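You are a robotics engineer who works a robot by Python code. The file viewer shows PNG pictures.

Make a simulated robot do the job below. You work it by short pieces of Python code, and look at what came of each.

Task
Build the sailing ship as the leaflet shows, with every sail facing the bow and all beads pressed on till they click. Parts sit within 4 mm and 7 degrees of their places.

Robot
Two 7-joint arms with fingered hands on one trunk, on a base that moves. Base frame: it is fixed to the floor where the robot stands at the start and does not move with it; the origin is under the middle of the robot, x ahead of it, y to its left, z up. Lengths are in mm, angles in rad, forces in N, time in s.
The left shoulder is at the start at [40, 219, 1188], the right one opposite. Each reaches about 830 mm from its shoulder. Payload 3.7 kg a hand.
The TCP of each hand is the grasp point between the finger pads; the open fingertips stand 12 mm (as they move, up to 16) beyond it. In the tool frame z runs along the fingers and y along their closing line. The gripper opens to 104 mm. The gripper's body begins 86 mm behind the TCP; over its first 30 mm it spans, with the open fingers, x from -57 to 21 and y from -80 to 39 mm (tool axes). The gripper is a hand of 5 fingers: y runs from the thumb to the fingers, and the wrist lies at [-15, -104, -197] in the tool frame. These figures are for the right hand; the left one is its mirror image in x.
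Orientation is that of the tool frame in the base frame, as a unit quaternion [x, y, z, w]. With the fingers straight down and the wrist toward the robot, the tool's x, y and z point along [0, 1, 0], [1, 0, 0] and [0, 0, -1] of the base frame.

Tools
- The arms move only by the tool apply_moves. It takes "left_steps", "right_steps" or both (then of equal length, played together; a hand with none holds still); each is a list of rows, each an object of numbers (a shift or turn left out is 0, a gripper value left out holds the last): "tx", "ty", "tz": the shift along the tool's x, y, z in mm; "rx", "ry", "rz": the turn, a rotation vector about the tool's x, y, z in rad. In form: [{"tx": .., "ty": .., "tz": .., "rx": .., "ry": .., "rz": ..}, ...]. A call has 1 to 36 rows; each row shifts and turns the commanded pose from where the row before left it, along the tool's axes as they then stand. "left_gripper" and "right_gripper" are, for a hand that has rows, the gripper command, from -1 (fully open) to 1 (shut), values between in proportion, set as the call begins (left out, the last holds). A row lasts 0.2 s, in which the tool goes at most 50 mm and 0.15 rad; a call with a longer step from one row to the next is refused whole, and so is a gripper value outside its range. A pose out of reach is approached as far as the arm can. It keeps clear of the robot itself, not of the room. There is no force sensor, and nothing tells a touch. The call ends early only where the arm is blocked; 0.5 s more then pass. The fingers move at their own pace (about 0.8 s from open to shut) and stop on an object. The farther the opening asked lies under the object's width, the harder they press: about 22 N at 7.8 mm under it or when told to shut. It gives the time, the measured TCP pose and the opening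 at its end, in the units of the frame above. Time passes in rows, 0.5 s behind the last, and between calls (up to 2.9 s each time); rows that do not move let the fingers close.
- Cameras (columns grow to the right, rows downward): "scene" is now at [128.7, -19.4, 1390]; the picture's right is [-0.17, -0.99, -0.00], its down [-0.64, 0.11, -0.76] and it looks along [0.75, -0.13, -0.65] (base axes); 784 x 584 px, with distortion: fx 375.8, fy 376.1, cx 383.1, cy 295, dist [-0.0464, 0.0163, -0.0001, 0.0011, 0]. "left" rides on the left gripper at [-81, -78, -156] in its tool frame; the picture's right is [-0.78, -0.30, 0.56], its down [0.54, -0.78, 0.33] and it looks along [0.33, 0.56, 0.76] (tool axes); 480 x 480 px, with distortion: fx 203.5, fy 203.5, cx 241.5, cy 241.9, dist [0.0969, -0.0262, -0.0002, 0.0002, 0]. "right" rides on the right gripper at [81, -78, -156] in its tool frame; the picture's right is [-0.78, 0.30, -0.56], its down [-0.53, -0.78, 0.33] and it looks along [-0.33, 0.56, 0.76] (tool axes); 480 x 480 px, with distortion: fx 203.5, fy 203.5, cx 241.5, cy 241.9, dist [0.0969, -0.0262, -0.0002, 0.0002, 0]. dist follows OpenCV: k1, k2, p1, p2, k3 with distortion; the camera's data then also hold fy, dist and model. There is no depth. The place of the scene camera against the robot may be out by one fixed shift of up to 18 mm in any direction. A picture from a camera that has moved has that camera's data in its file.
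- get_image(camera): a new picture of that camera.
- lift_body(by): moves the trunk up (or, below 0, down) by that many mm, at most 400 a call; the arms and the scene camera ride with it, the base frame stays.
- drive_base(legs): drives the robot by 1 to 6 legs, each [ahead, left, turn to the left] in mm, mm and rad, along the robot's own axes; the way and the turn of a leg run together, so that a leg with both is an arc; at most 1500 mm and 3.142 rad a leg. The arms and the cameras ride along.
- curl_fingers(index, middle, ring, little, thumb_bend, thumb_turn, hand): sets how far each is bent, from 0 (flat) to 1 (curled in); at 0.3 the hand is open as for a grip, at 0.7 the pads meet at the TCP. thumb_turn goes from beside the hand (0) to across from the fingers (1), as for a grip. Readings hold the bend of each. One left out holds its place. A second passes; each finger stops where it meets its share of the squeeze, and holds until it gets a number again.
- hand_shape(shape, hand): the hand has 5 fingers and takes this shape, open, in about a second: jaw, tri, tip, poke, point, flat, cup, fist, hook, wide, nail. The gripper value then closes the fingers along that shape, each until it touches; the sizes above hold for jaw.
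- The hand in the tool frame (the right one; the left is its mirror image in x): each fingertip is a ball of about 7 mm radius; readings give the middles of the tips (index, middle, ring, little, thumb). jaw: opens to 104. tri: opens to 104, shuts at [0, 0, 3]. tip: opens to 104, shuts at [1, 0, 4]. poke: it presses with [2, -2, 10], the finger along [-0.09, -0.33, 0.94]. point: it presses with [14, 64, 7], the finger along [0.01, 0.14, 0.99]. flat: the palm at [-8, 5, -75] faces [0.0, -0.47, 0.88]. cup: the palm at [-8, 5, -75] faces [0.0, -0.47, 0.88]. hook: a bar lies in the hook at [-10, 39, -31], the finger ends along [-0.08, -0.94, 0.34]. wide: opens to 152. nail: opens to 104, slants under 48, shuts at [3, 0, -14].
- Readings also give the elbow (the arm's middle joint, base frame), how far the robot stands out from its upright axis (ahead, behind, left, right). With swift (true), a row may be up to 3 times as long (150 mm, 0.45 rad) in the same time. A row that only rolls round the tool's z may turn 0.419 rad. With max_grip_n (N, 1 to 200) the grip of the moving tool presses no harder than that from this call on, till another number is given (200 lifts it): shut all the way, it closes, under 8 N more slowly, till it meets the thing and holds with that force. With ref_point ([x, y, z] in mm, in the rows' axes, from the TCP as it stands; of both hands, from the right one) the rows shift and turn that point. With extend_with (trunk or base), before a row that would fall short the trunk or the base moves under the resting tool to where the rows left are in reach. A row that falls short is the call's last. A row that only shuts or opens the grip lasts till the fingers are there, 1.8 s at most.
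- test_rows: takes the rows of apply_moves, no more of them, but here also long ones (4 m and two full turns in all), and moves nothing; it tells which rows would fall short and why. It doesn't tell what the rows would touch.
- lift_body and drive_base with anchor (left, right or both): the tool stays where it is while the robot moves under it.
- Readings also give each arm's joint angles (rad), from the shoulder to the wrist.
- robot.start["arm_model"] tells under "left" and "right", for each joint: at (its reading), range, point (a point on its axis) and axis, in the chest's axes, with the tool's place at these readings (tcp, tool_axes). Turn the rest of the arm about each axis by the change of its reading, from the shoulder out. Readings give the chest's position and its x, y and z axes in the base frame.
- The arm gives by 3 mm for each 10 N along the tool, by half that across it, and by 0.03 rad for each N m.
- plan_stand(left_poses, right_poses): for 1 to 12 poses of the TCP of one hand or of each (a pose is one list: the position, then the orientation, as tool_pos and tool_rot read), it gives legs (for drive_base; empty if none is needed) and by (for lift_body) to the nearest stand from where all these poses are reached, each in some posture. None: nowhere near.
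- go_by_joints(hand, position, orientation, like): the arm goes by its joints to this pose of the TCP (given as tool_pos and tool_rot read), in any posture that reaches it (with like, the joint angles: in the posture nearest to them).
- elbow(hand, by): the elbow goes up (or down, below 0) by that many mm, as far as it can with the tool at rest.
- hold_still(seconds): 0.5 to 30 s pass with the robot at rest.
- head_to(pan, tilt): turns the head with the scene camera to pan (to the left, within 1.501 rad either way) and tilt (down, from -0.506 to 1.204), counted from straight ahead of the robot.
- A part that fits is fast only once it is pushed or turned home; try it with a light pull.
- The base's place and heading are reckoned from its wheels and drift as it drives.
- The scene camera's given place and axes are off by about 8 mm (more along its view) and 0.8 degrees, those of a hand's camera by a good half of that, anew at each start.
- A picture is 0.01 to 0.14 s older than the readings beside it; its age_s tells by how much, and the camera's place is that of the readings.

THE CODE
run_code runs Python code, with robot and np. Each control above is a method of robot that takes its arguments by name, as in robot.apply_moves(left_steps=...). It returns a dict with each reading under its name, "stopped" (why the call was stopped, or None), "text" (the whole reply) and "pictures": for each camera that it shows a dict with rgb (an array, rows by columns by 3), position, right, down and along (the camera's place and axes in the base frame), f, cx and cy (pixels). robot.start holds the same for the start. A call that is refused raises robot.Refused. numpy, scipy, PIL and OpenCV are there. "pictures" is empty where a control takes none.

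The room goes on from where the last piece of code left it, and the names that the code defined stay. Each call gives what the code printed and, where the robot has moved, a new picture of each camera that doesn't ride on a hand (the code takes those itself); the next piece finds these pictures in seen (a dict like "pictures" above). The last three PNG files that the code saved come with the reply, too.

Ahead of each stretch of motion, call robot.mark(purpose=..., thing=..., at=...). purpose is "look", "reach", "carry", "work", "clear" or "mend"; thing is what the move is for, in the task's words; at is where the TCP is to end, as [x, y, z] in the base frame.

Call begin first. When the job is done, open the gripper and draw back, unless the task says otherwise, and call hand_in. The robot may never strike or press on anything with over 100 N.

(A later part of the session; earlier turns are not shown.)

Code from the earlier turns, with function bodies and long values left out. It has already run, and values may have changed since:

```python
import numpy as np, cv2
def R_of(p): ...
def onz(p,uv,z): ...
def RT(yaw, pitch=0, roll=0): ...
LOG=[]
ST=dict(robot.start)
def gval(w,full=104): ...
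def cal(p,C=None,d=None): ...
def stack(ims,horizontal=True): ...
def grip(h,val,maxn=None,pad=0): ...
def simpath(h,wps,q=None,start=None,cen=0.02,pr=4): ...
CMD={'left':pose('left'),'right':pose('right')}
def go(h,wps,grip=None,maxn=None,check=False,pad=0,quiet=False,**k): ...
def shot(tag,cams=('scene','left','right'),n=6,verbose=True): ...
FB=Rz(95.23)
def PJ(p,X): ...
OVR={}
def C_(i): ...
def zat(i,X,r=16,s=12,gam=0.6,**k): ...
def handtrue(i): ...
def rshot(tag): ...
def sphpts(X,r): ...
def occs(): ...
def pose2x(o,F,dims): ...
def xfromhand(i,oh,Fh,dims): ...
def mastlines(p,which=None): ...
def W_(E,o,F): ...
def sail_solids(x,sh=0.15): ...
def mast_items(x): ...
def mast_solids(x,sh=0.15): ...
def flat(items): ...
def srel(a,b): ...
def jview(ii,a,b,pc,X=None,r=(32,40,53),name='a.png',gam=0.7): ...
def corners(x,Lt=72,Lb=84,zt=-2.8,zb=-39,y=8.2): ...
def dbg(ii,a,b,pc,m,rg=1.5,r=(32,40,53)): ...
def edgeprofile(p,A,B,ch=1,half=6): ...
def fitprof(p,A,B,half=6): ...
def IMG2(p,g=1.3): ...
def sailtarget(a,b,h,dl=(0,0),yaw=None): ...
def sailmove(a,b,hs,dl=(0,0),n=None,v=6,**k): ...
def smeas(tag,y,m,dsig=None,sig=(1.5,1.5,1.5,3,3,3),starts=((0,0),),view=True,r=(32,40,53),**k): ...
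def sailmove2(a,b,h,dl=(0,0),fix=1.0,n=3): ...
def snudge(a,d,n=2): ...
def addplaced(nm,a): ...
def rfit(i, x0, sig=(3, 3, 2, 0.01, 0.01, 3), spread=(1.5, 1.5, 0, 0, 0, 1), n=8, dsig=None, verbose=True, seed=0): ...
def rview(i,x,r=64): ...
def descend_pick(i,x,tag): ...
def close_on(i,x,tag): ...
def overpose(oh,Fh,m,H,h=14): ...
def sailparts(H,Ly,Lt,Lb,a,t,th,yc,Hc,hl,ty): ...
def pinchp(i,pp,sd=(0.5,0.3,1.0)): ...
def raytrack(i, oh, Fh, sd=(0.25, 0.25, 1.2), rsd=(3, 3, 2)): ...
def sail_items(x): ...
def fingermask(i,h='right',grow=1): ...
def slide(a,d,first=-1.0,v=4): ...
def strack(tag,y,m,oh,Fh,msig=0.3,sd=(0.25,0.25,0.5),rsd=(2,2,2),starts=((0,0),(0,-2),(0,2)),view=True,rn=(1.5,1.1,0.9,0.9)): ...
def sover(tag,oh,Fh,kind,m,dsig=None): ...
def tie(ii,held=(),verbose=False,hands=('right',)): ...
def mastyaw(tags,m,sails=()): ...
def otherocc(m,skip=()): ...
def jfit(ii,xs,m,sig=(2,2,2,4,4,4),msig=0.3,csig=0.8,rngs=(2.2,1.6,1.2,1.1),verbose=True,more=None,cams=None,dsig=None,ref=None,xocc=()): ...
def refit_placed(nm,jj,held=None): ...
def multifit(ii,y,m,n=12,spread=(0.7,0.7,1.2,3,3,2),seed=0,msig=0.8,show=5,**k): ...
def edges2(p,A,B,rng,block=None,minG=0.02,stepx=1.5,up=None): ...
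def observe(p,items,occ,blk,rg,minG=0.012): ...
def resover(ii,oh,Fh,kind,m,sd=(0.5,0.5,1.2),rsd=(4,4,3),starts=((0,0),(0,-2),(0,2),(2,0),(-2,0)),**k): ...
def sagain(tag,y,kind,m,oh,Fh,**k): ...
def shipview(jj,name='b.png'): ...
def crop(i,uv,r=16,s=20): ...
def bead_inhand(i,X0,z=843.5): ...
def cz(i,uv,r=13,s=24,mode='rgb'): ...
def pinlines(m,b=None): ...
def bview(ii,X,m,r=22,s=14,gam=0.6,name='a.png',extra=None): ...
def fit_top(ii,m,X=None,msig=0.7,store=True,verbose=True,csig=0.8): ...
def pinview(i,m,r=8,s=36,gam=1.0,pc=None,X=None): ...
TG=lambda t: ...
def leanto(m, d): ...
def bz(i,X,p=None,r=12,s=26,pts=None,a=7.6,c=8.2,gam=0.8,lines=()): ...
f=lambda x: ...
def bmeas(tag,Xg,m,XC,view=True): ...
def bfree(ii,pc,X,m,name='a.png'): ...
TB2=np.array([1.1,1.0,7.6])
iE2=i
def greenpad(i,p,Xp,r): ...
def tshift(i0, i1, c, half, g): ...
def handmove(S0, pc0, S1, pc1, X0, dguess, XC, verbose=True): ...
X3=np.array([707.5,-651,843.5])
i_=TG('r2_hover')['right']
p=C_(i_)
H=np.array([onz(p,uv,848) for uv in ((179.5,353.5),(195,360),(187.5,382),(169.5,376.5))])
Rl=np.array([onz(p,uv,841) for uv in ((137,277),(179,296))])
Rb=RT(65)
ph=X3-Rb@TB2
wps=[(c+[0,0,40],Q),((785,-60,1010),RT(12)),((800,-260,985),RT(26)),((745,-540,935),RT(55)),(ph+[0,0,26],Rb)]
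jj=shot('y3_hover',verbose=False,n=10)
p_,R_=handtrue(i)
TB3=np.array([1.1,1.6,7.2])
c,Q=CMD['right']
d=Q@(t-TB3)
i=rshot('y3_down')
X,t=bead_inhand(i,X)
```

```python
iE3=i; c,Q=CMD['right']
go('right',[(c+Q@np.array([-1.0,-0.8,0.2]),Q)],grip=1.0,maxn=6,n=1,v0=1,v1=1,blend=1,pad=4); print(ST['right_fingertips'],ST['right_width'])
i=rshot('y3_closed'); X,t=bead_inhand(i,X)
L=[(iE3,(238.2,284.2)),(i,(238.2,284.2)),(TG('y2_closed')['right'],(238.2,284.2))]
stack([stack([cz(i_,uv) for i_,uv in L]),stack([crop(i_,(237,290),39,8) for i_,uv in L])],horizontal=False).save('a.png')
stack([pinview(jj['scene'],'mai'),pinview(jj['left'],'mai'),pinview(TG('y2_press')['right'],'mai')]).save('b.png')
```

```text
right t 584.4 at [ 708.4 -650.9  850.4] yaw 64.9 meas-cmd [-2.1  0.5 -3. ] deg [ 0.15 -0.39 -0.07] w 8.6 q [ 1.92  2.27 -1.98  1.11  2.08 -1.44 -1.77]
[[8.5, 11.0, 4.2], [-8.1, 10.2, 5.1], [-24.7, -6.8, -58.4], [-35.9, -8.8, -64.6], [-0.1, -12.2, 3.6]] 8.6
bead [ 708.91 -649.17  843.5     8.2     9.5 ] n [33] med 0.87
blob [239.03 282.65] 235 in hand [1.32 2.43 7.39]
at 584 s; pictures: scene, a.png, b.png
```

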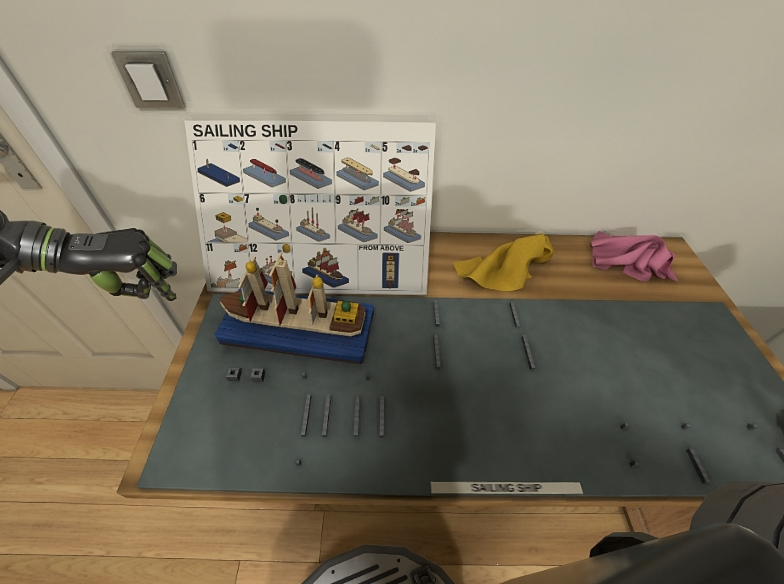

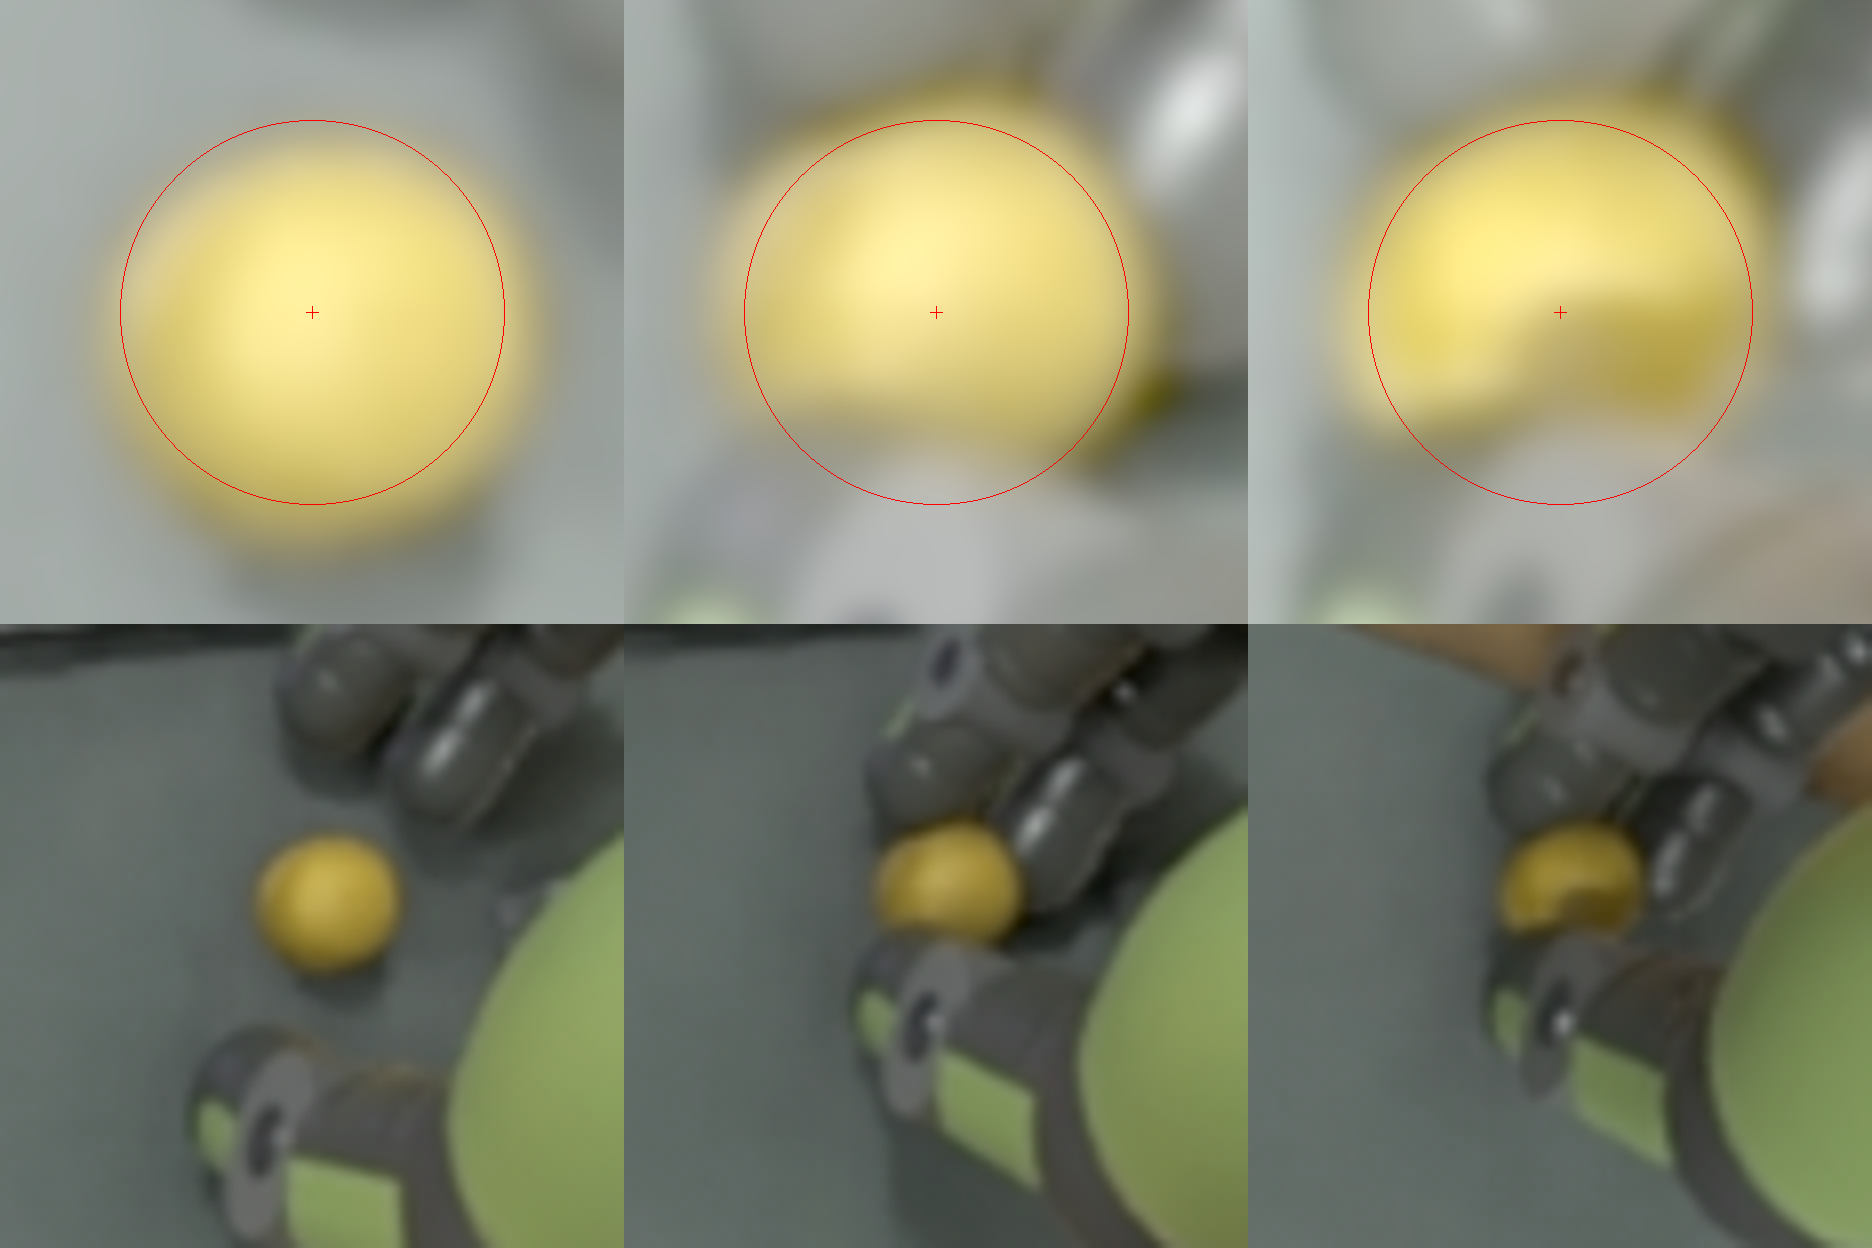

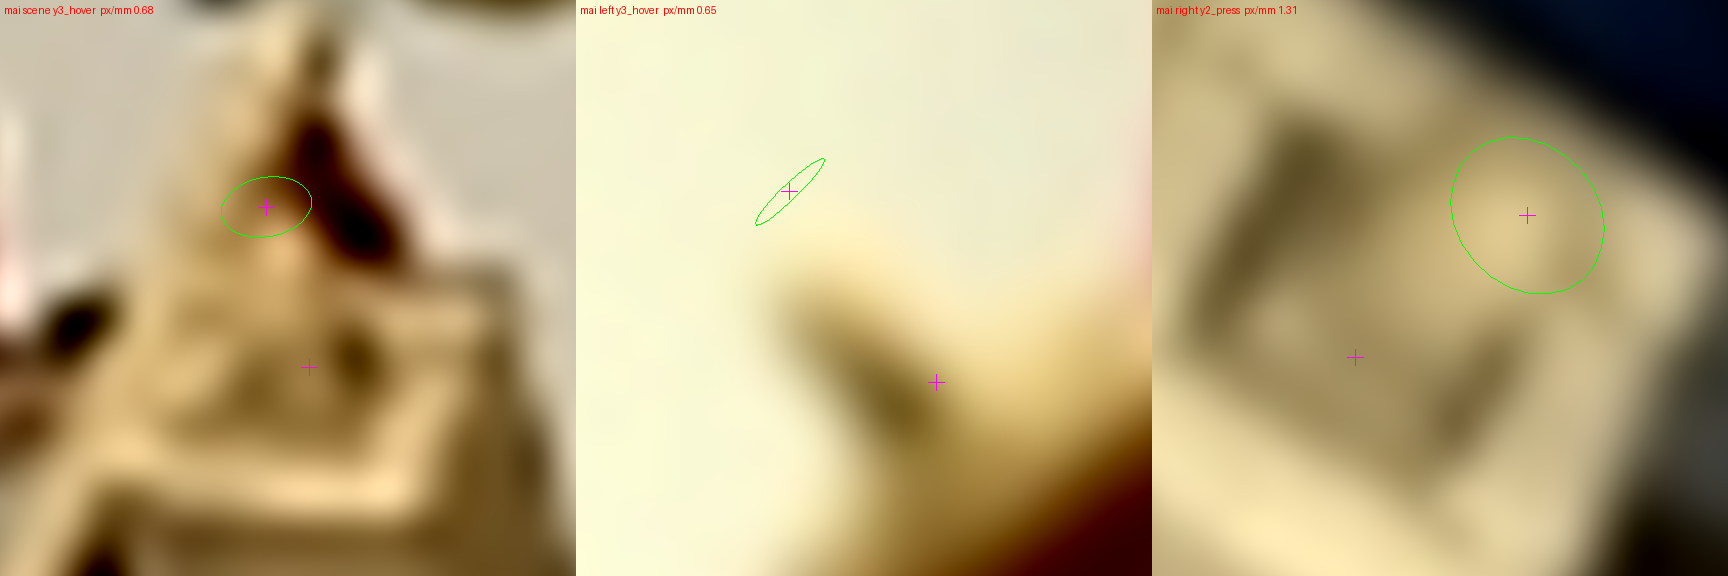

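```python
TBh=np.array([1.7,2.0,5.6]); m='mai'
Rt=RT(5); tgt=pinlines(m)[1]+[0,0,8+8]
pt=tgt-Rt@TBh-np.array([-1.2,-2.2,-2.0]); print(pt)
c,Q=CMD['right']
wps=[(c+[0,0,42],Q),((745,-540,945),RT(54)),((800,-260,1000),RT(25)),((775,0,1050),RT(9)),(pt+[0,-6,18],Rt),(pt,Rt)]
simpath('right',wps,pr=8)
robot.mark(purpose='carry',thing='yellow bead',at=[float(v) for v in pt])
go('right',wps,check=True,pad=1)
print(ST['right_fingertips'],ST['right_width'])
ii=shot('y3_over',verbose=False,n=12); tie(ii,[sphpts(tgt,11)])
p_,R_=handtrue(ii['right']); X=p_+R_@TBh
a,b,pc=fit_top(ii,m,X,msig=0.15); print(np.round(FB.T@(X-pinlines(m)[1]),2))
p0,p1=pinlines(m)
stack([stack([bz(i_,X,p,r=18,s=17,lines=[[p0,p1]]) for i_,p in zip(ii.values(),pc)]),stack([zat(i_,X,r=18,s=17,gam=0.6) for i_ in ii.values()])],horizontal=False).save('a.png')
print([np.round(PJ(p,X)[0],2) for p in pc])
```

```text
[ 751.44833319  133.39363723 1026.16589939]
[ 708. -651.  850.] 65 [ 1.93  2.26 -1.99  1.11  2.08 -1.44 -1.77] err 0.0 elbow [ 438. -595. 1114.]
[ 731. -585.  925.] 58 [ 1.72  2.32 -1.77  1.51  2.1  -1.3  -1.36] err 0.0 elbow [ 409. -600. 1152.]
[ 758. -473.  958.] 47 [ 1.57  2.32 -1.68  1.95  1.96 -0.97 -0.76] err 0.0 elbow [ 409. -602. 1185.]
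[ 781. -358.  981.] 35 [ 1.38  2.13 -1.5   2.26  1.52 -0.79  0.12] err 0.0 elbow [ 469. -601. 1217.]
[ 798. -241. 1004.] 24 [ 1.38  1.72 -1.34  2.37  1.12 -1.15  0.92] err 0.0 elbow [ 592. -566. 1197.]
[ 787. -124. 1026.] 17 [ 1.46  1.21 -1.3   2.33  1.02 -1.6   1.36] err 0.0 elbow [ 710. -457. 1178.]
[ 775.   -6. 1048.] 10 [ 1.62  0.73 -1.42  2.08  1.04 -1.8   1.64] err 0.0 elbow [ 758. -316. 1202.]
[ 755.  111. 1043.] 6 [ 1.72  0.34 -1.59  1.71  1.09 -1.75  1.79] err 0.0 elbow [ 743. -193. 1233.]
[ 751.  133. 1026.] 5 [ 1.72  0.26 -1.64  1.63  1.09 -1.7   1.82] err 0.0 elbow [ 735. -171. 1232.]
right t 590.3 at [ 746.8  135.1 1025. ] yaw 5.1 meas-cmd [-4.6  1.7 -1.2] deg [-0.15 -0.33  0.11] w 7.2 q [ 1.67  0.27 -1.58  1.67  1.04 -1.77  1.83]
[[9.1, 8.9, 3.3], [-8.1, 10.2, 5.1], [-25.0, -4.0, -65.6], [-37.1, -4.9, -70.4], [-1.1, -12.1, 1.7]] 7.2
n [215, 133, 272] med [0.27, 0.3, 0.31] score 279 mast d [ 0.09 -0.04  0.05] cam d [ 0.22 -0.54 -0.   -0.67 -0.28 -0.29] sd [0.3  0.19 0.21 0.56 0.57 0.43]
[279, 280, 277] sail top - old [ 0.16 -0.68  0.12] sail top - mast shoulder [-0.28 -0.48 -1.54] pin top [ 751.96  133.   1002.61] - old [-0.05  0.14  0.05]
[ 0.48  0.2  14.81]
[array([279.18, 251.78]), array([221.63, 139.88]), array([238.85, 283.55])]
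at 590 s; pictures: scene, a.png
```

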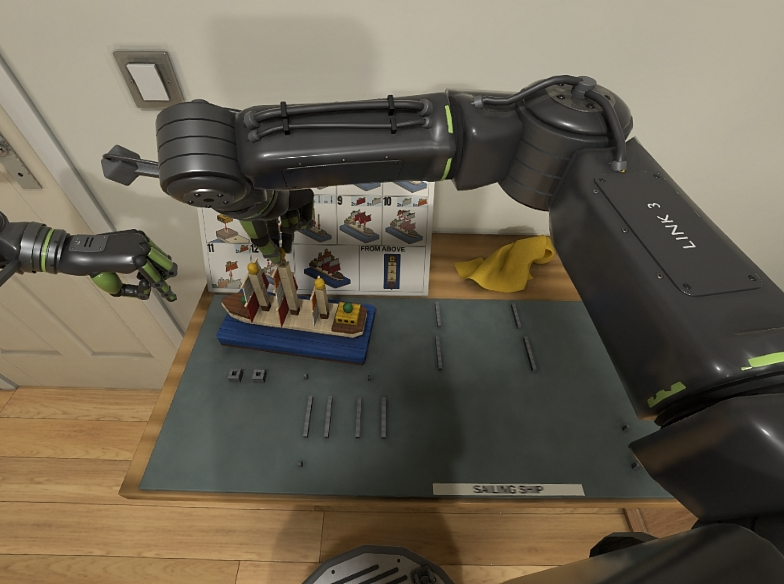

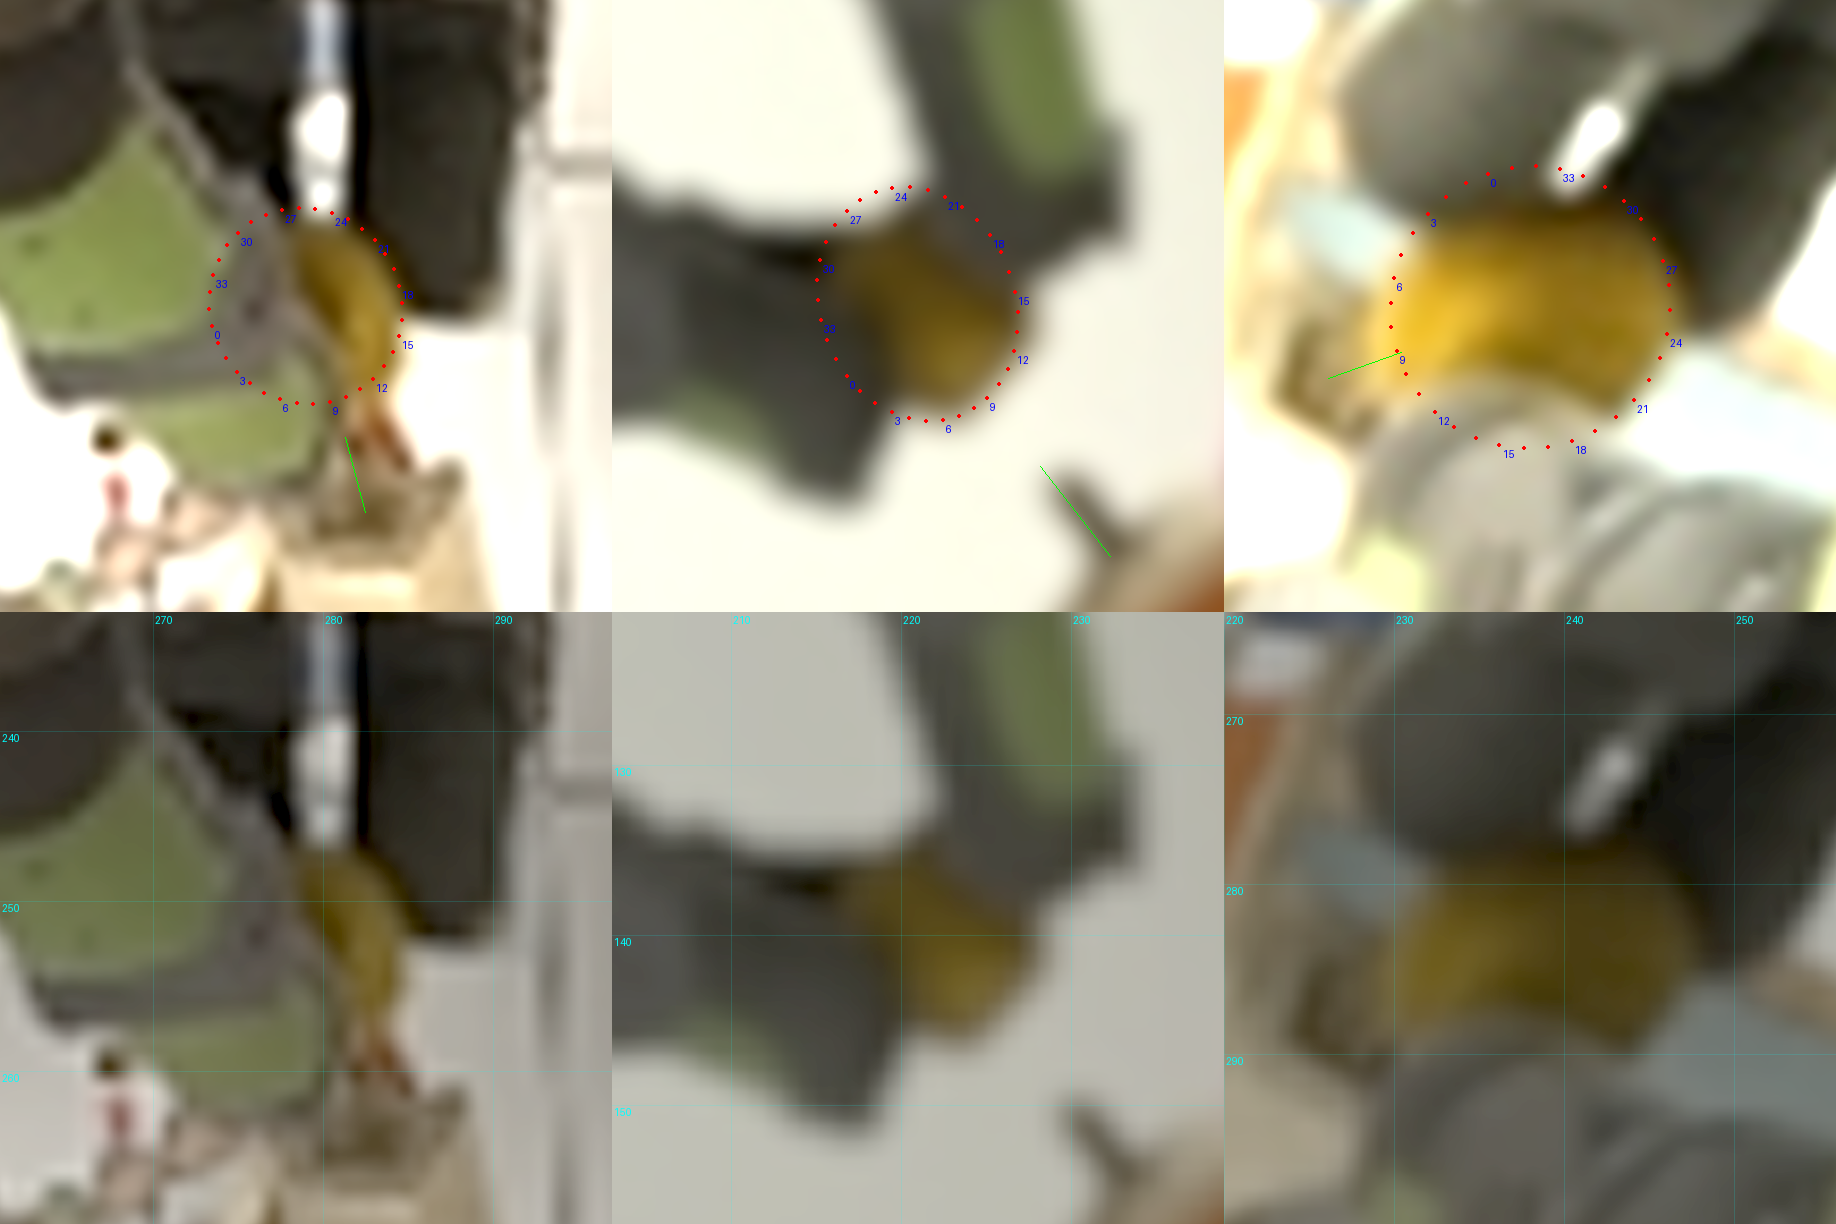

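```python
S0=ii; X0=X.copy(); XC=R_of(C_(ii['right']))@(X-C_(ii['right'])['position'])
c,Q=CMD['right']; d=np.array([-0.4,-0.2,-7.4])
go('right',[(c+FB@[d[0],d[1],-2.5],Q),(c+FB@d,Q)],v=3,v0=0.6,v1=0.6,blend=1,pad=1)
ii=shot('y3_pin',verbose=False,n=12); tie(ii,[sphpts(X0+FB@d,11)])
pcs0=[C_(k) for k in S0.values()]; pcs1=[C_(k) for k in ii.values()]
dm=handmove(S0,pcs0,ii,pcs1,X0,FB@d,XC); X=X0+dm; print(np.round(FB.T@(X-p1),2))
stack([stack([bz(i_,X_,p,r=18,s=17,lines=[[p0,p1],[X_,X_-[0,0,18]]],pts=np.zeros((0,2))) for i_,p in zip(S_.values(),pp)]) for S_,pp,X_ in ((S0,pcs0,X0),(ii,pcs1,X))],horizontal=False).save('a.png')
```

```text
right t 591.4 at [ 747.1  133.1 1017.1] yaw 5.1 meas-cmd [-4.6  0.1 -1.7] deg [-0.07 -0.25  0.11] w 8.0 q [ 1.66  0.27 -1.59  1.68  1.03 -1.76  1.83]
scene [272.4 261.2] shift [1.43 4.65] guess [1.39 3.88] cost 1.17
left [222.9 126.9] shift [4.18 4.08] guess [3.82 5.26] cost 0.20
move [-1.11  1.15 -6.89] without right [-0.97  1.16 -6.94] res [ 0.3 -1.4  1.3 -0.2 -0.9 -0.3]
[-0.63  1.35  7.91]
at 591 s; pictures: scene, a.png
```

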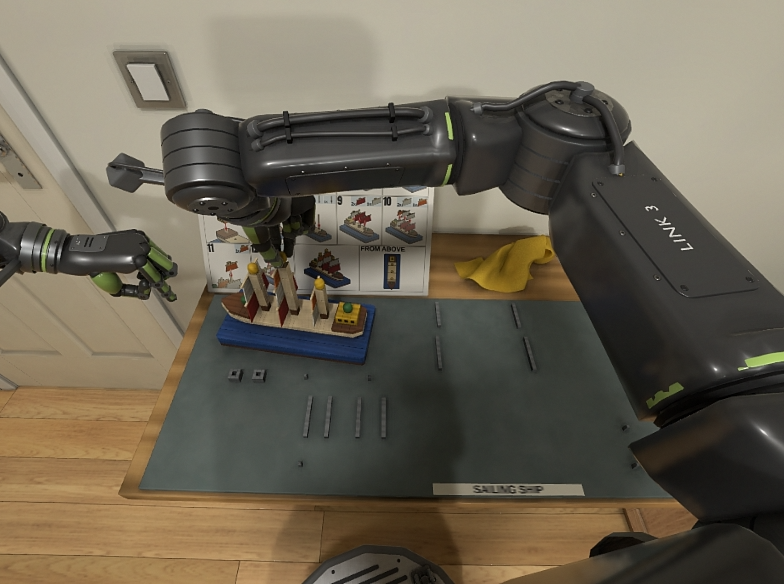

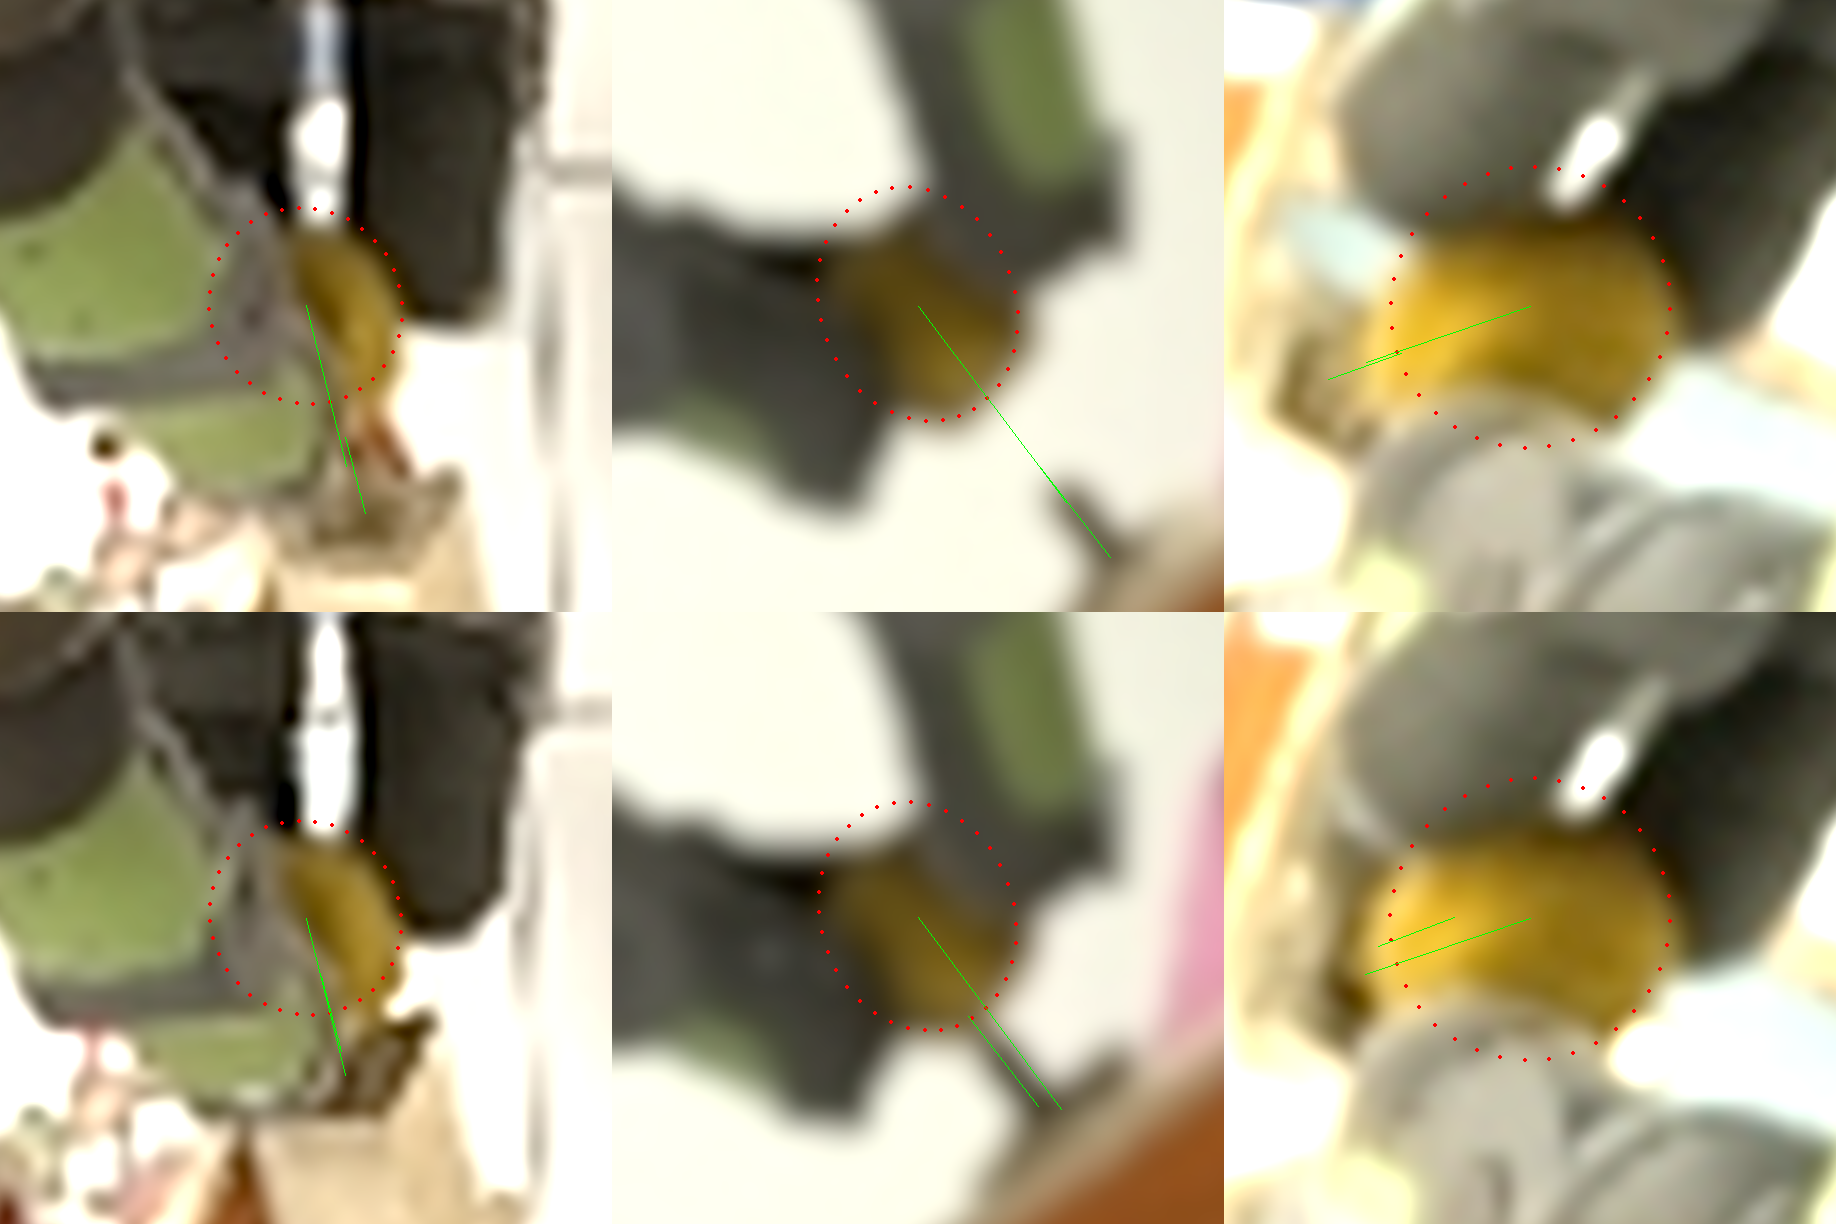

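```python
S1=ii; X1b=X.copy()
c,Q=CMD['right']; d=np.array([0.35,-0.9,-5.6])
go('right',[(c+FB@[d[0],d[1],0.0],Q),(c+FB@d,Q)],v=1.2,v0=0.6,v1=0.6,blend=1,pad=1)
print([ST['right_fingertips'][k] for k in (0,1,4)],ST['right_width'])
ii=shot('y3_in',verbose=False,n=12); tie(ii,[sphpts(X1b+FB@d,11)])
pcs0=[C_(k) for k in S1.values()]; pcs1=[C_(k) for k in ii.values()]
dm=handmove(S1,pcs0,ii,pcs1,X1b,FB@d,XC); X=X1b+dm; print(np.round(FB.T@(X-p1),2))
stack([stack([bz(i_,X_,p,r=18,s=17,lines=[[p0,p1]],pts=np.zeros((0,2))) for i_,p in zip(S_.values(),pp)]) for S_,pp,X_ in ((S1,pcs0,X1b),(ii,pcs1,X))],horizontal=False).save('a.png')
stack([crop(k['right'],(237,285),30,14) for k in (S1,ii)]).save('b.png')
```

```text
right t 593.1 at [ 747.7  133.1 1011.9] yaw 5.0 meas-cmd [-4.8 -0.3 -1.3] deg [-0.06 -0.41  0.03] w 8.0 q [ 1.65  0.27 -1.6   1.68  1.02 -1.75  1.84]
[[9.1, 8.9, 3.3], [-7.1, 10.9, 4.2], [0.1, -12.1, 1.8]] 8.0
scene [273.8 265.6] shift [0.47 2.09] guess [0.83 2.46] cost 1.14
left [227.3 130.9] shift [1.73 4.29] guess [2.26 4.44] cost 0.18
move [ 0.75 -1.16 -5.  ] without right [ 0.82 -1.08 -5.04] res [ 0.3 -0.5  0.  -0.  -0.7  0.4]
[0.12 0.19 2.91]
at 593 s; pictures: scene, a.png, b.png
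```

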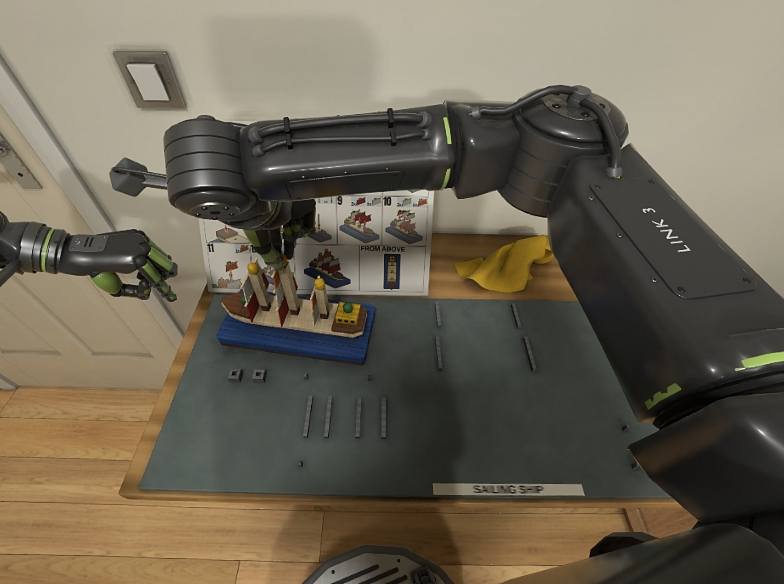

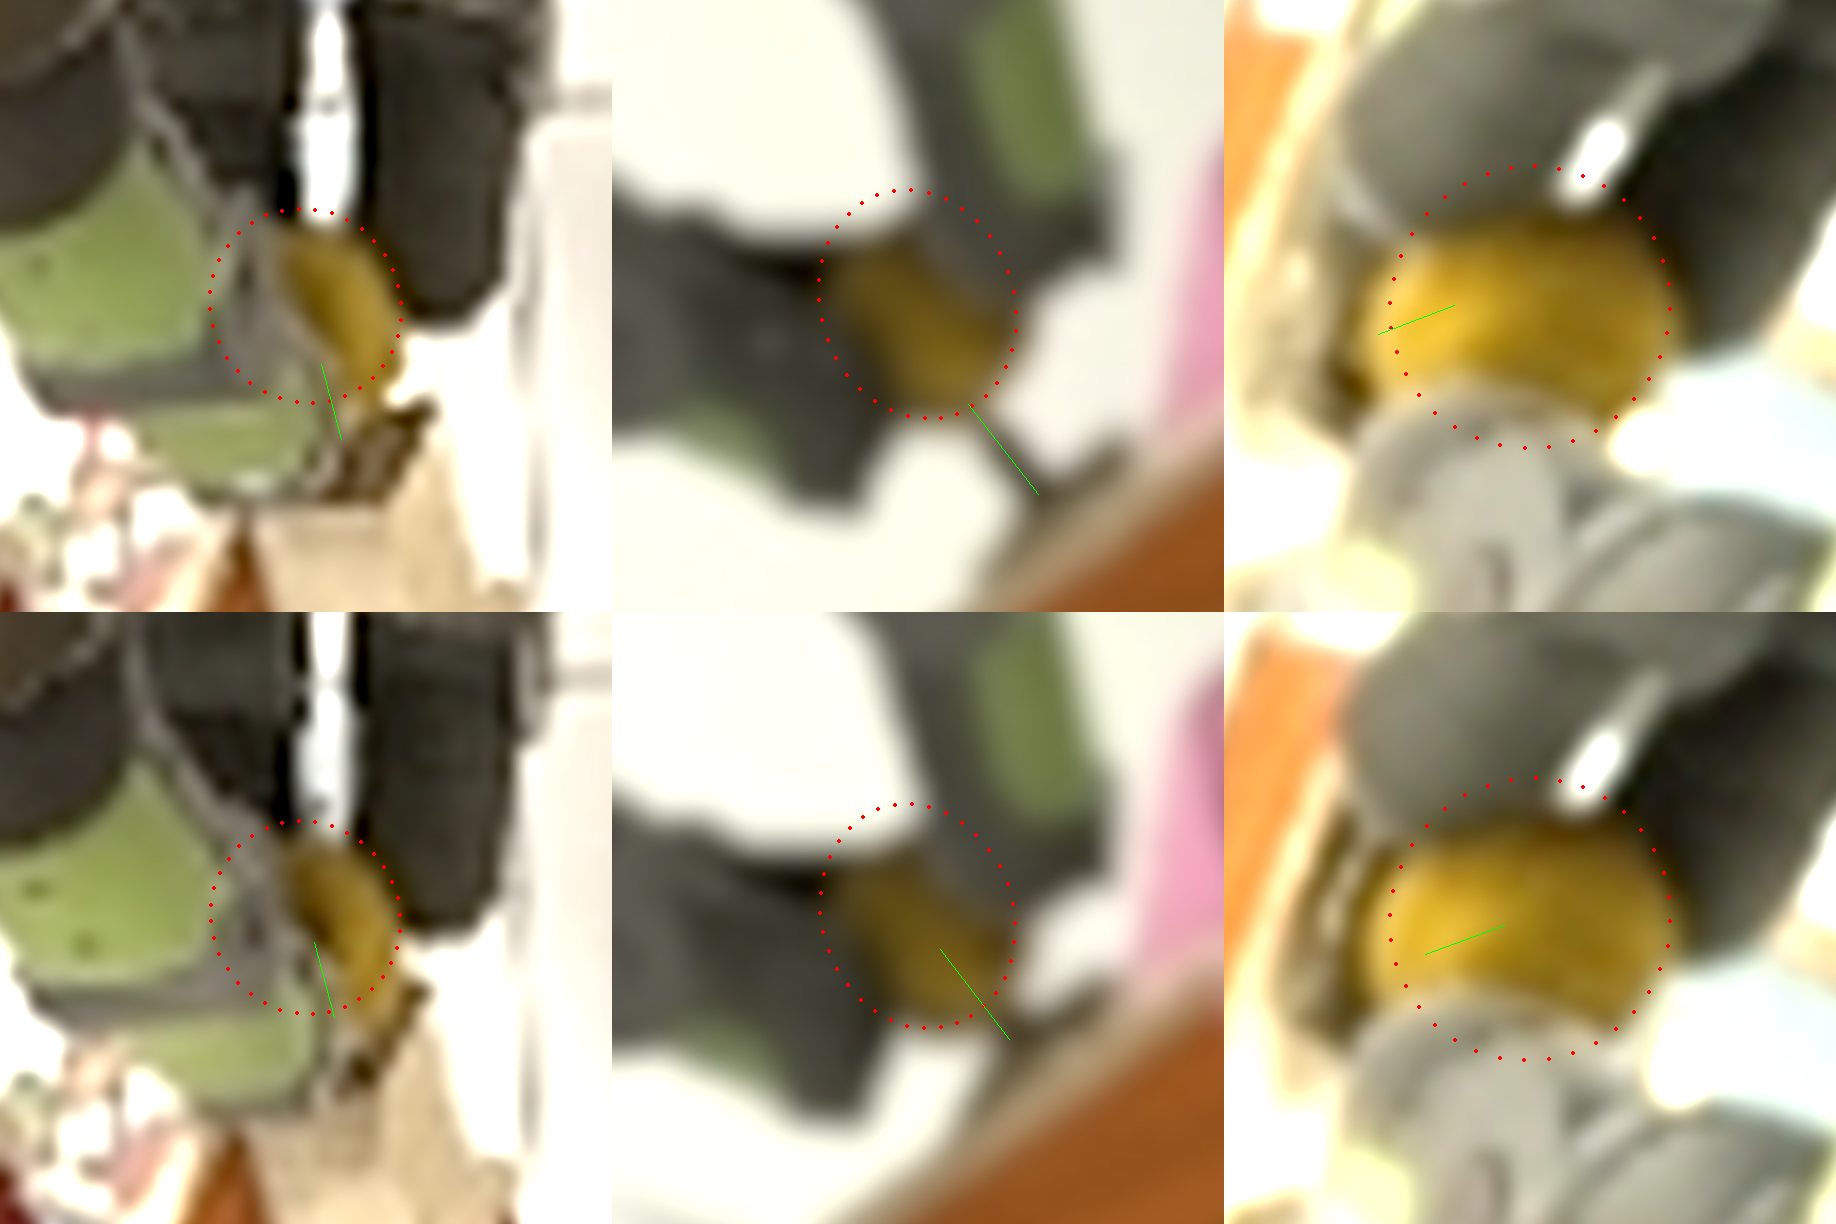

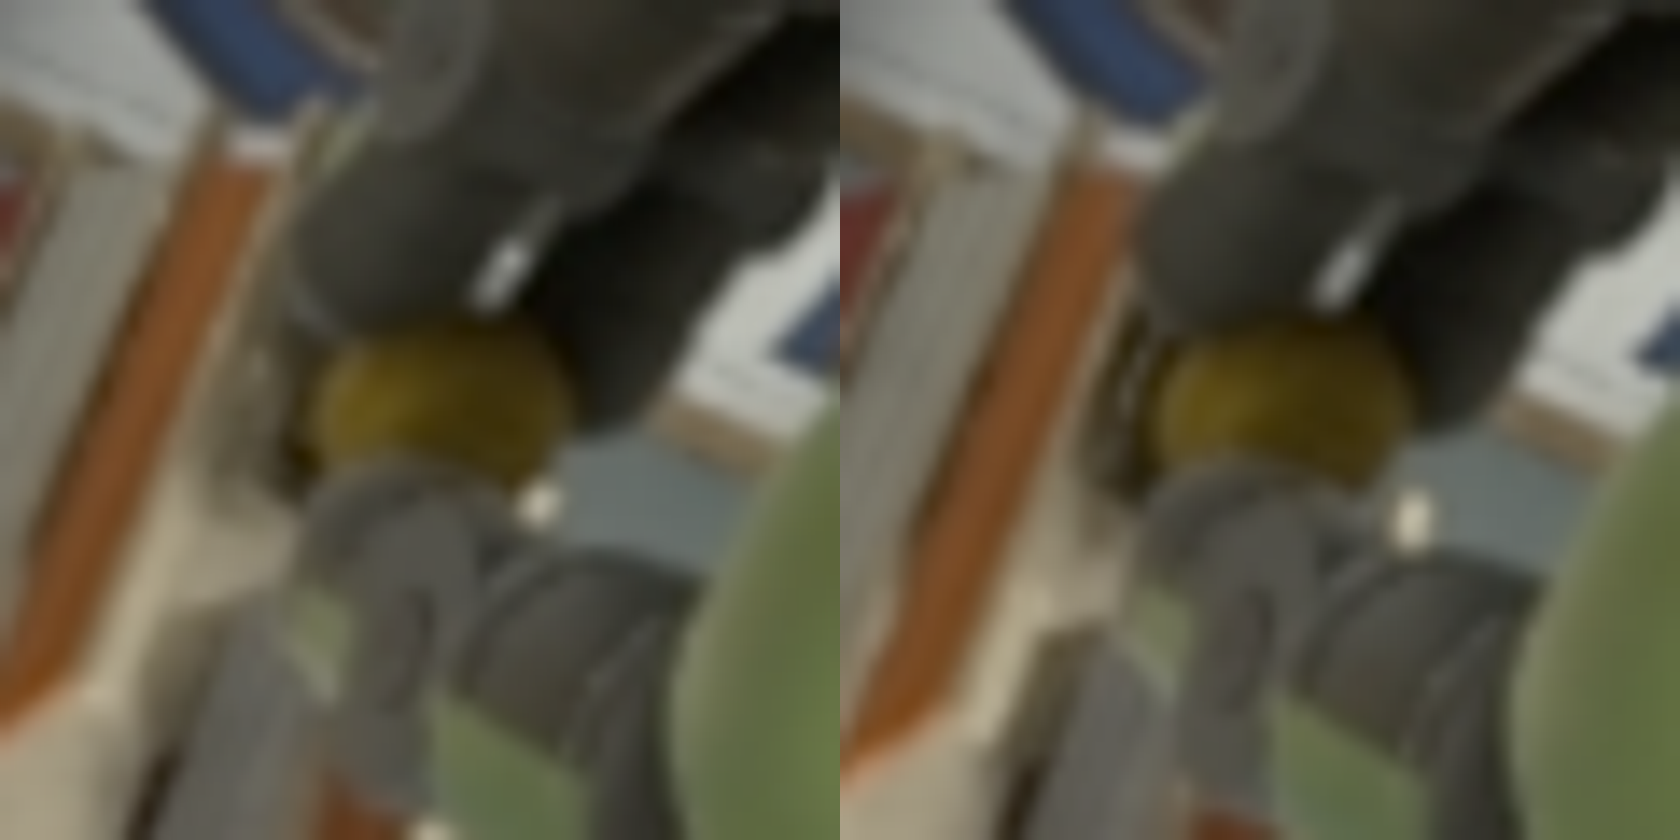

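```python
c,Q=CMD['right']
go('right',[(c+FB@[0,0,-1.6],Q)],n=2,v0=1,v1=1,blend=1)
pn=c+FB@[-0.7,1.6,12.4]
robot.mark(purpose='work',thing='yellow bead',at=[float(v) for v in pn-[0,0,20]])
grip('right',gval(24),pad=0)
c,Q=CMD['right']
go('right',[(c+[0,0,8],Q),(pn,Q)],v=6,blend=2,pad=1)
Xd=pinlines(m)[1]+[0,0,0.0]
ii=shot('y3_rel',verbose=False,n=12); tie(ii,[sphpts(Xd,11)])
a,b,pc=fit_top(ii,m,Xd,msig=0.15,verbose=False); print('sail top - shoulder',np.round(FB.T@(a[:3]-pinlines(m)[0]),2))
Xpre,tpre=bfree(ii,pc,Xd,m); iipre=ii; apre=a.copy()
```

```text
right t 593.8 at [ 748.6  133.8 1010.9] yaw 5.0 meas-cmd [-3.9  0.4 -0.7] deg [-0.06 -0.41  0.03] w 8.0 q [ 1.65  0.27 -1.6   1.68  1.01 -1.75  1.84]
right [ 748.3  133.8 1010.6] yaw 5.0 z-axis [ 0.007 -0.001 -1.   ] w 25.9 q [ 1.65  0.27 -1.6   1.68  1.01 -1.75  1.84] elbow [738.2, -168.0, 1212.1]
t 595.1 stopped None chest [294.4, -119.0, 1188.9]
[[9.0, 18.8, 3.7], [-9.4, 19.8, 4.3], [-24.3, -6.8, -57.1], [-35.9, -8.2, -63.1], [-0.4, -20.0, 3.0]]
right t 596.6 at [ 746.6  132.  1025. ] yaw 5.3 meas-cmd [-4.4 -0.6 -0.6] deg [-0.06 -0.41  0.27] w 25.9 q [ 1.66  0.27 -1.57  1.68  1.03 -1.78  1.83]
sail top - shoulder [-0.36  0.07 -1.58]
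bead - pin top [-0.62  0.19 -1.71] in hand [ 2.55  2.29 22.62] [[281.51, 260.75, np.float64(0.22), 27], [229.78, 149.82, np.float64(-1.12), 36], [229.55, 285.2, np.float64(-0.37), 36]]
at 597 s; pictures: scene, a.png
```

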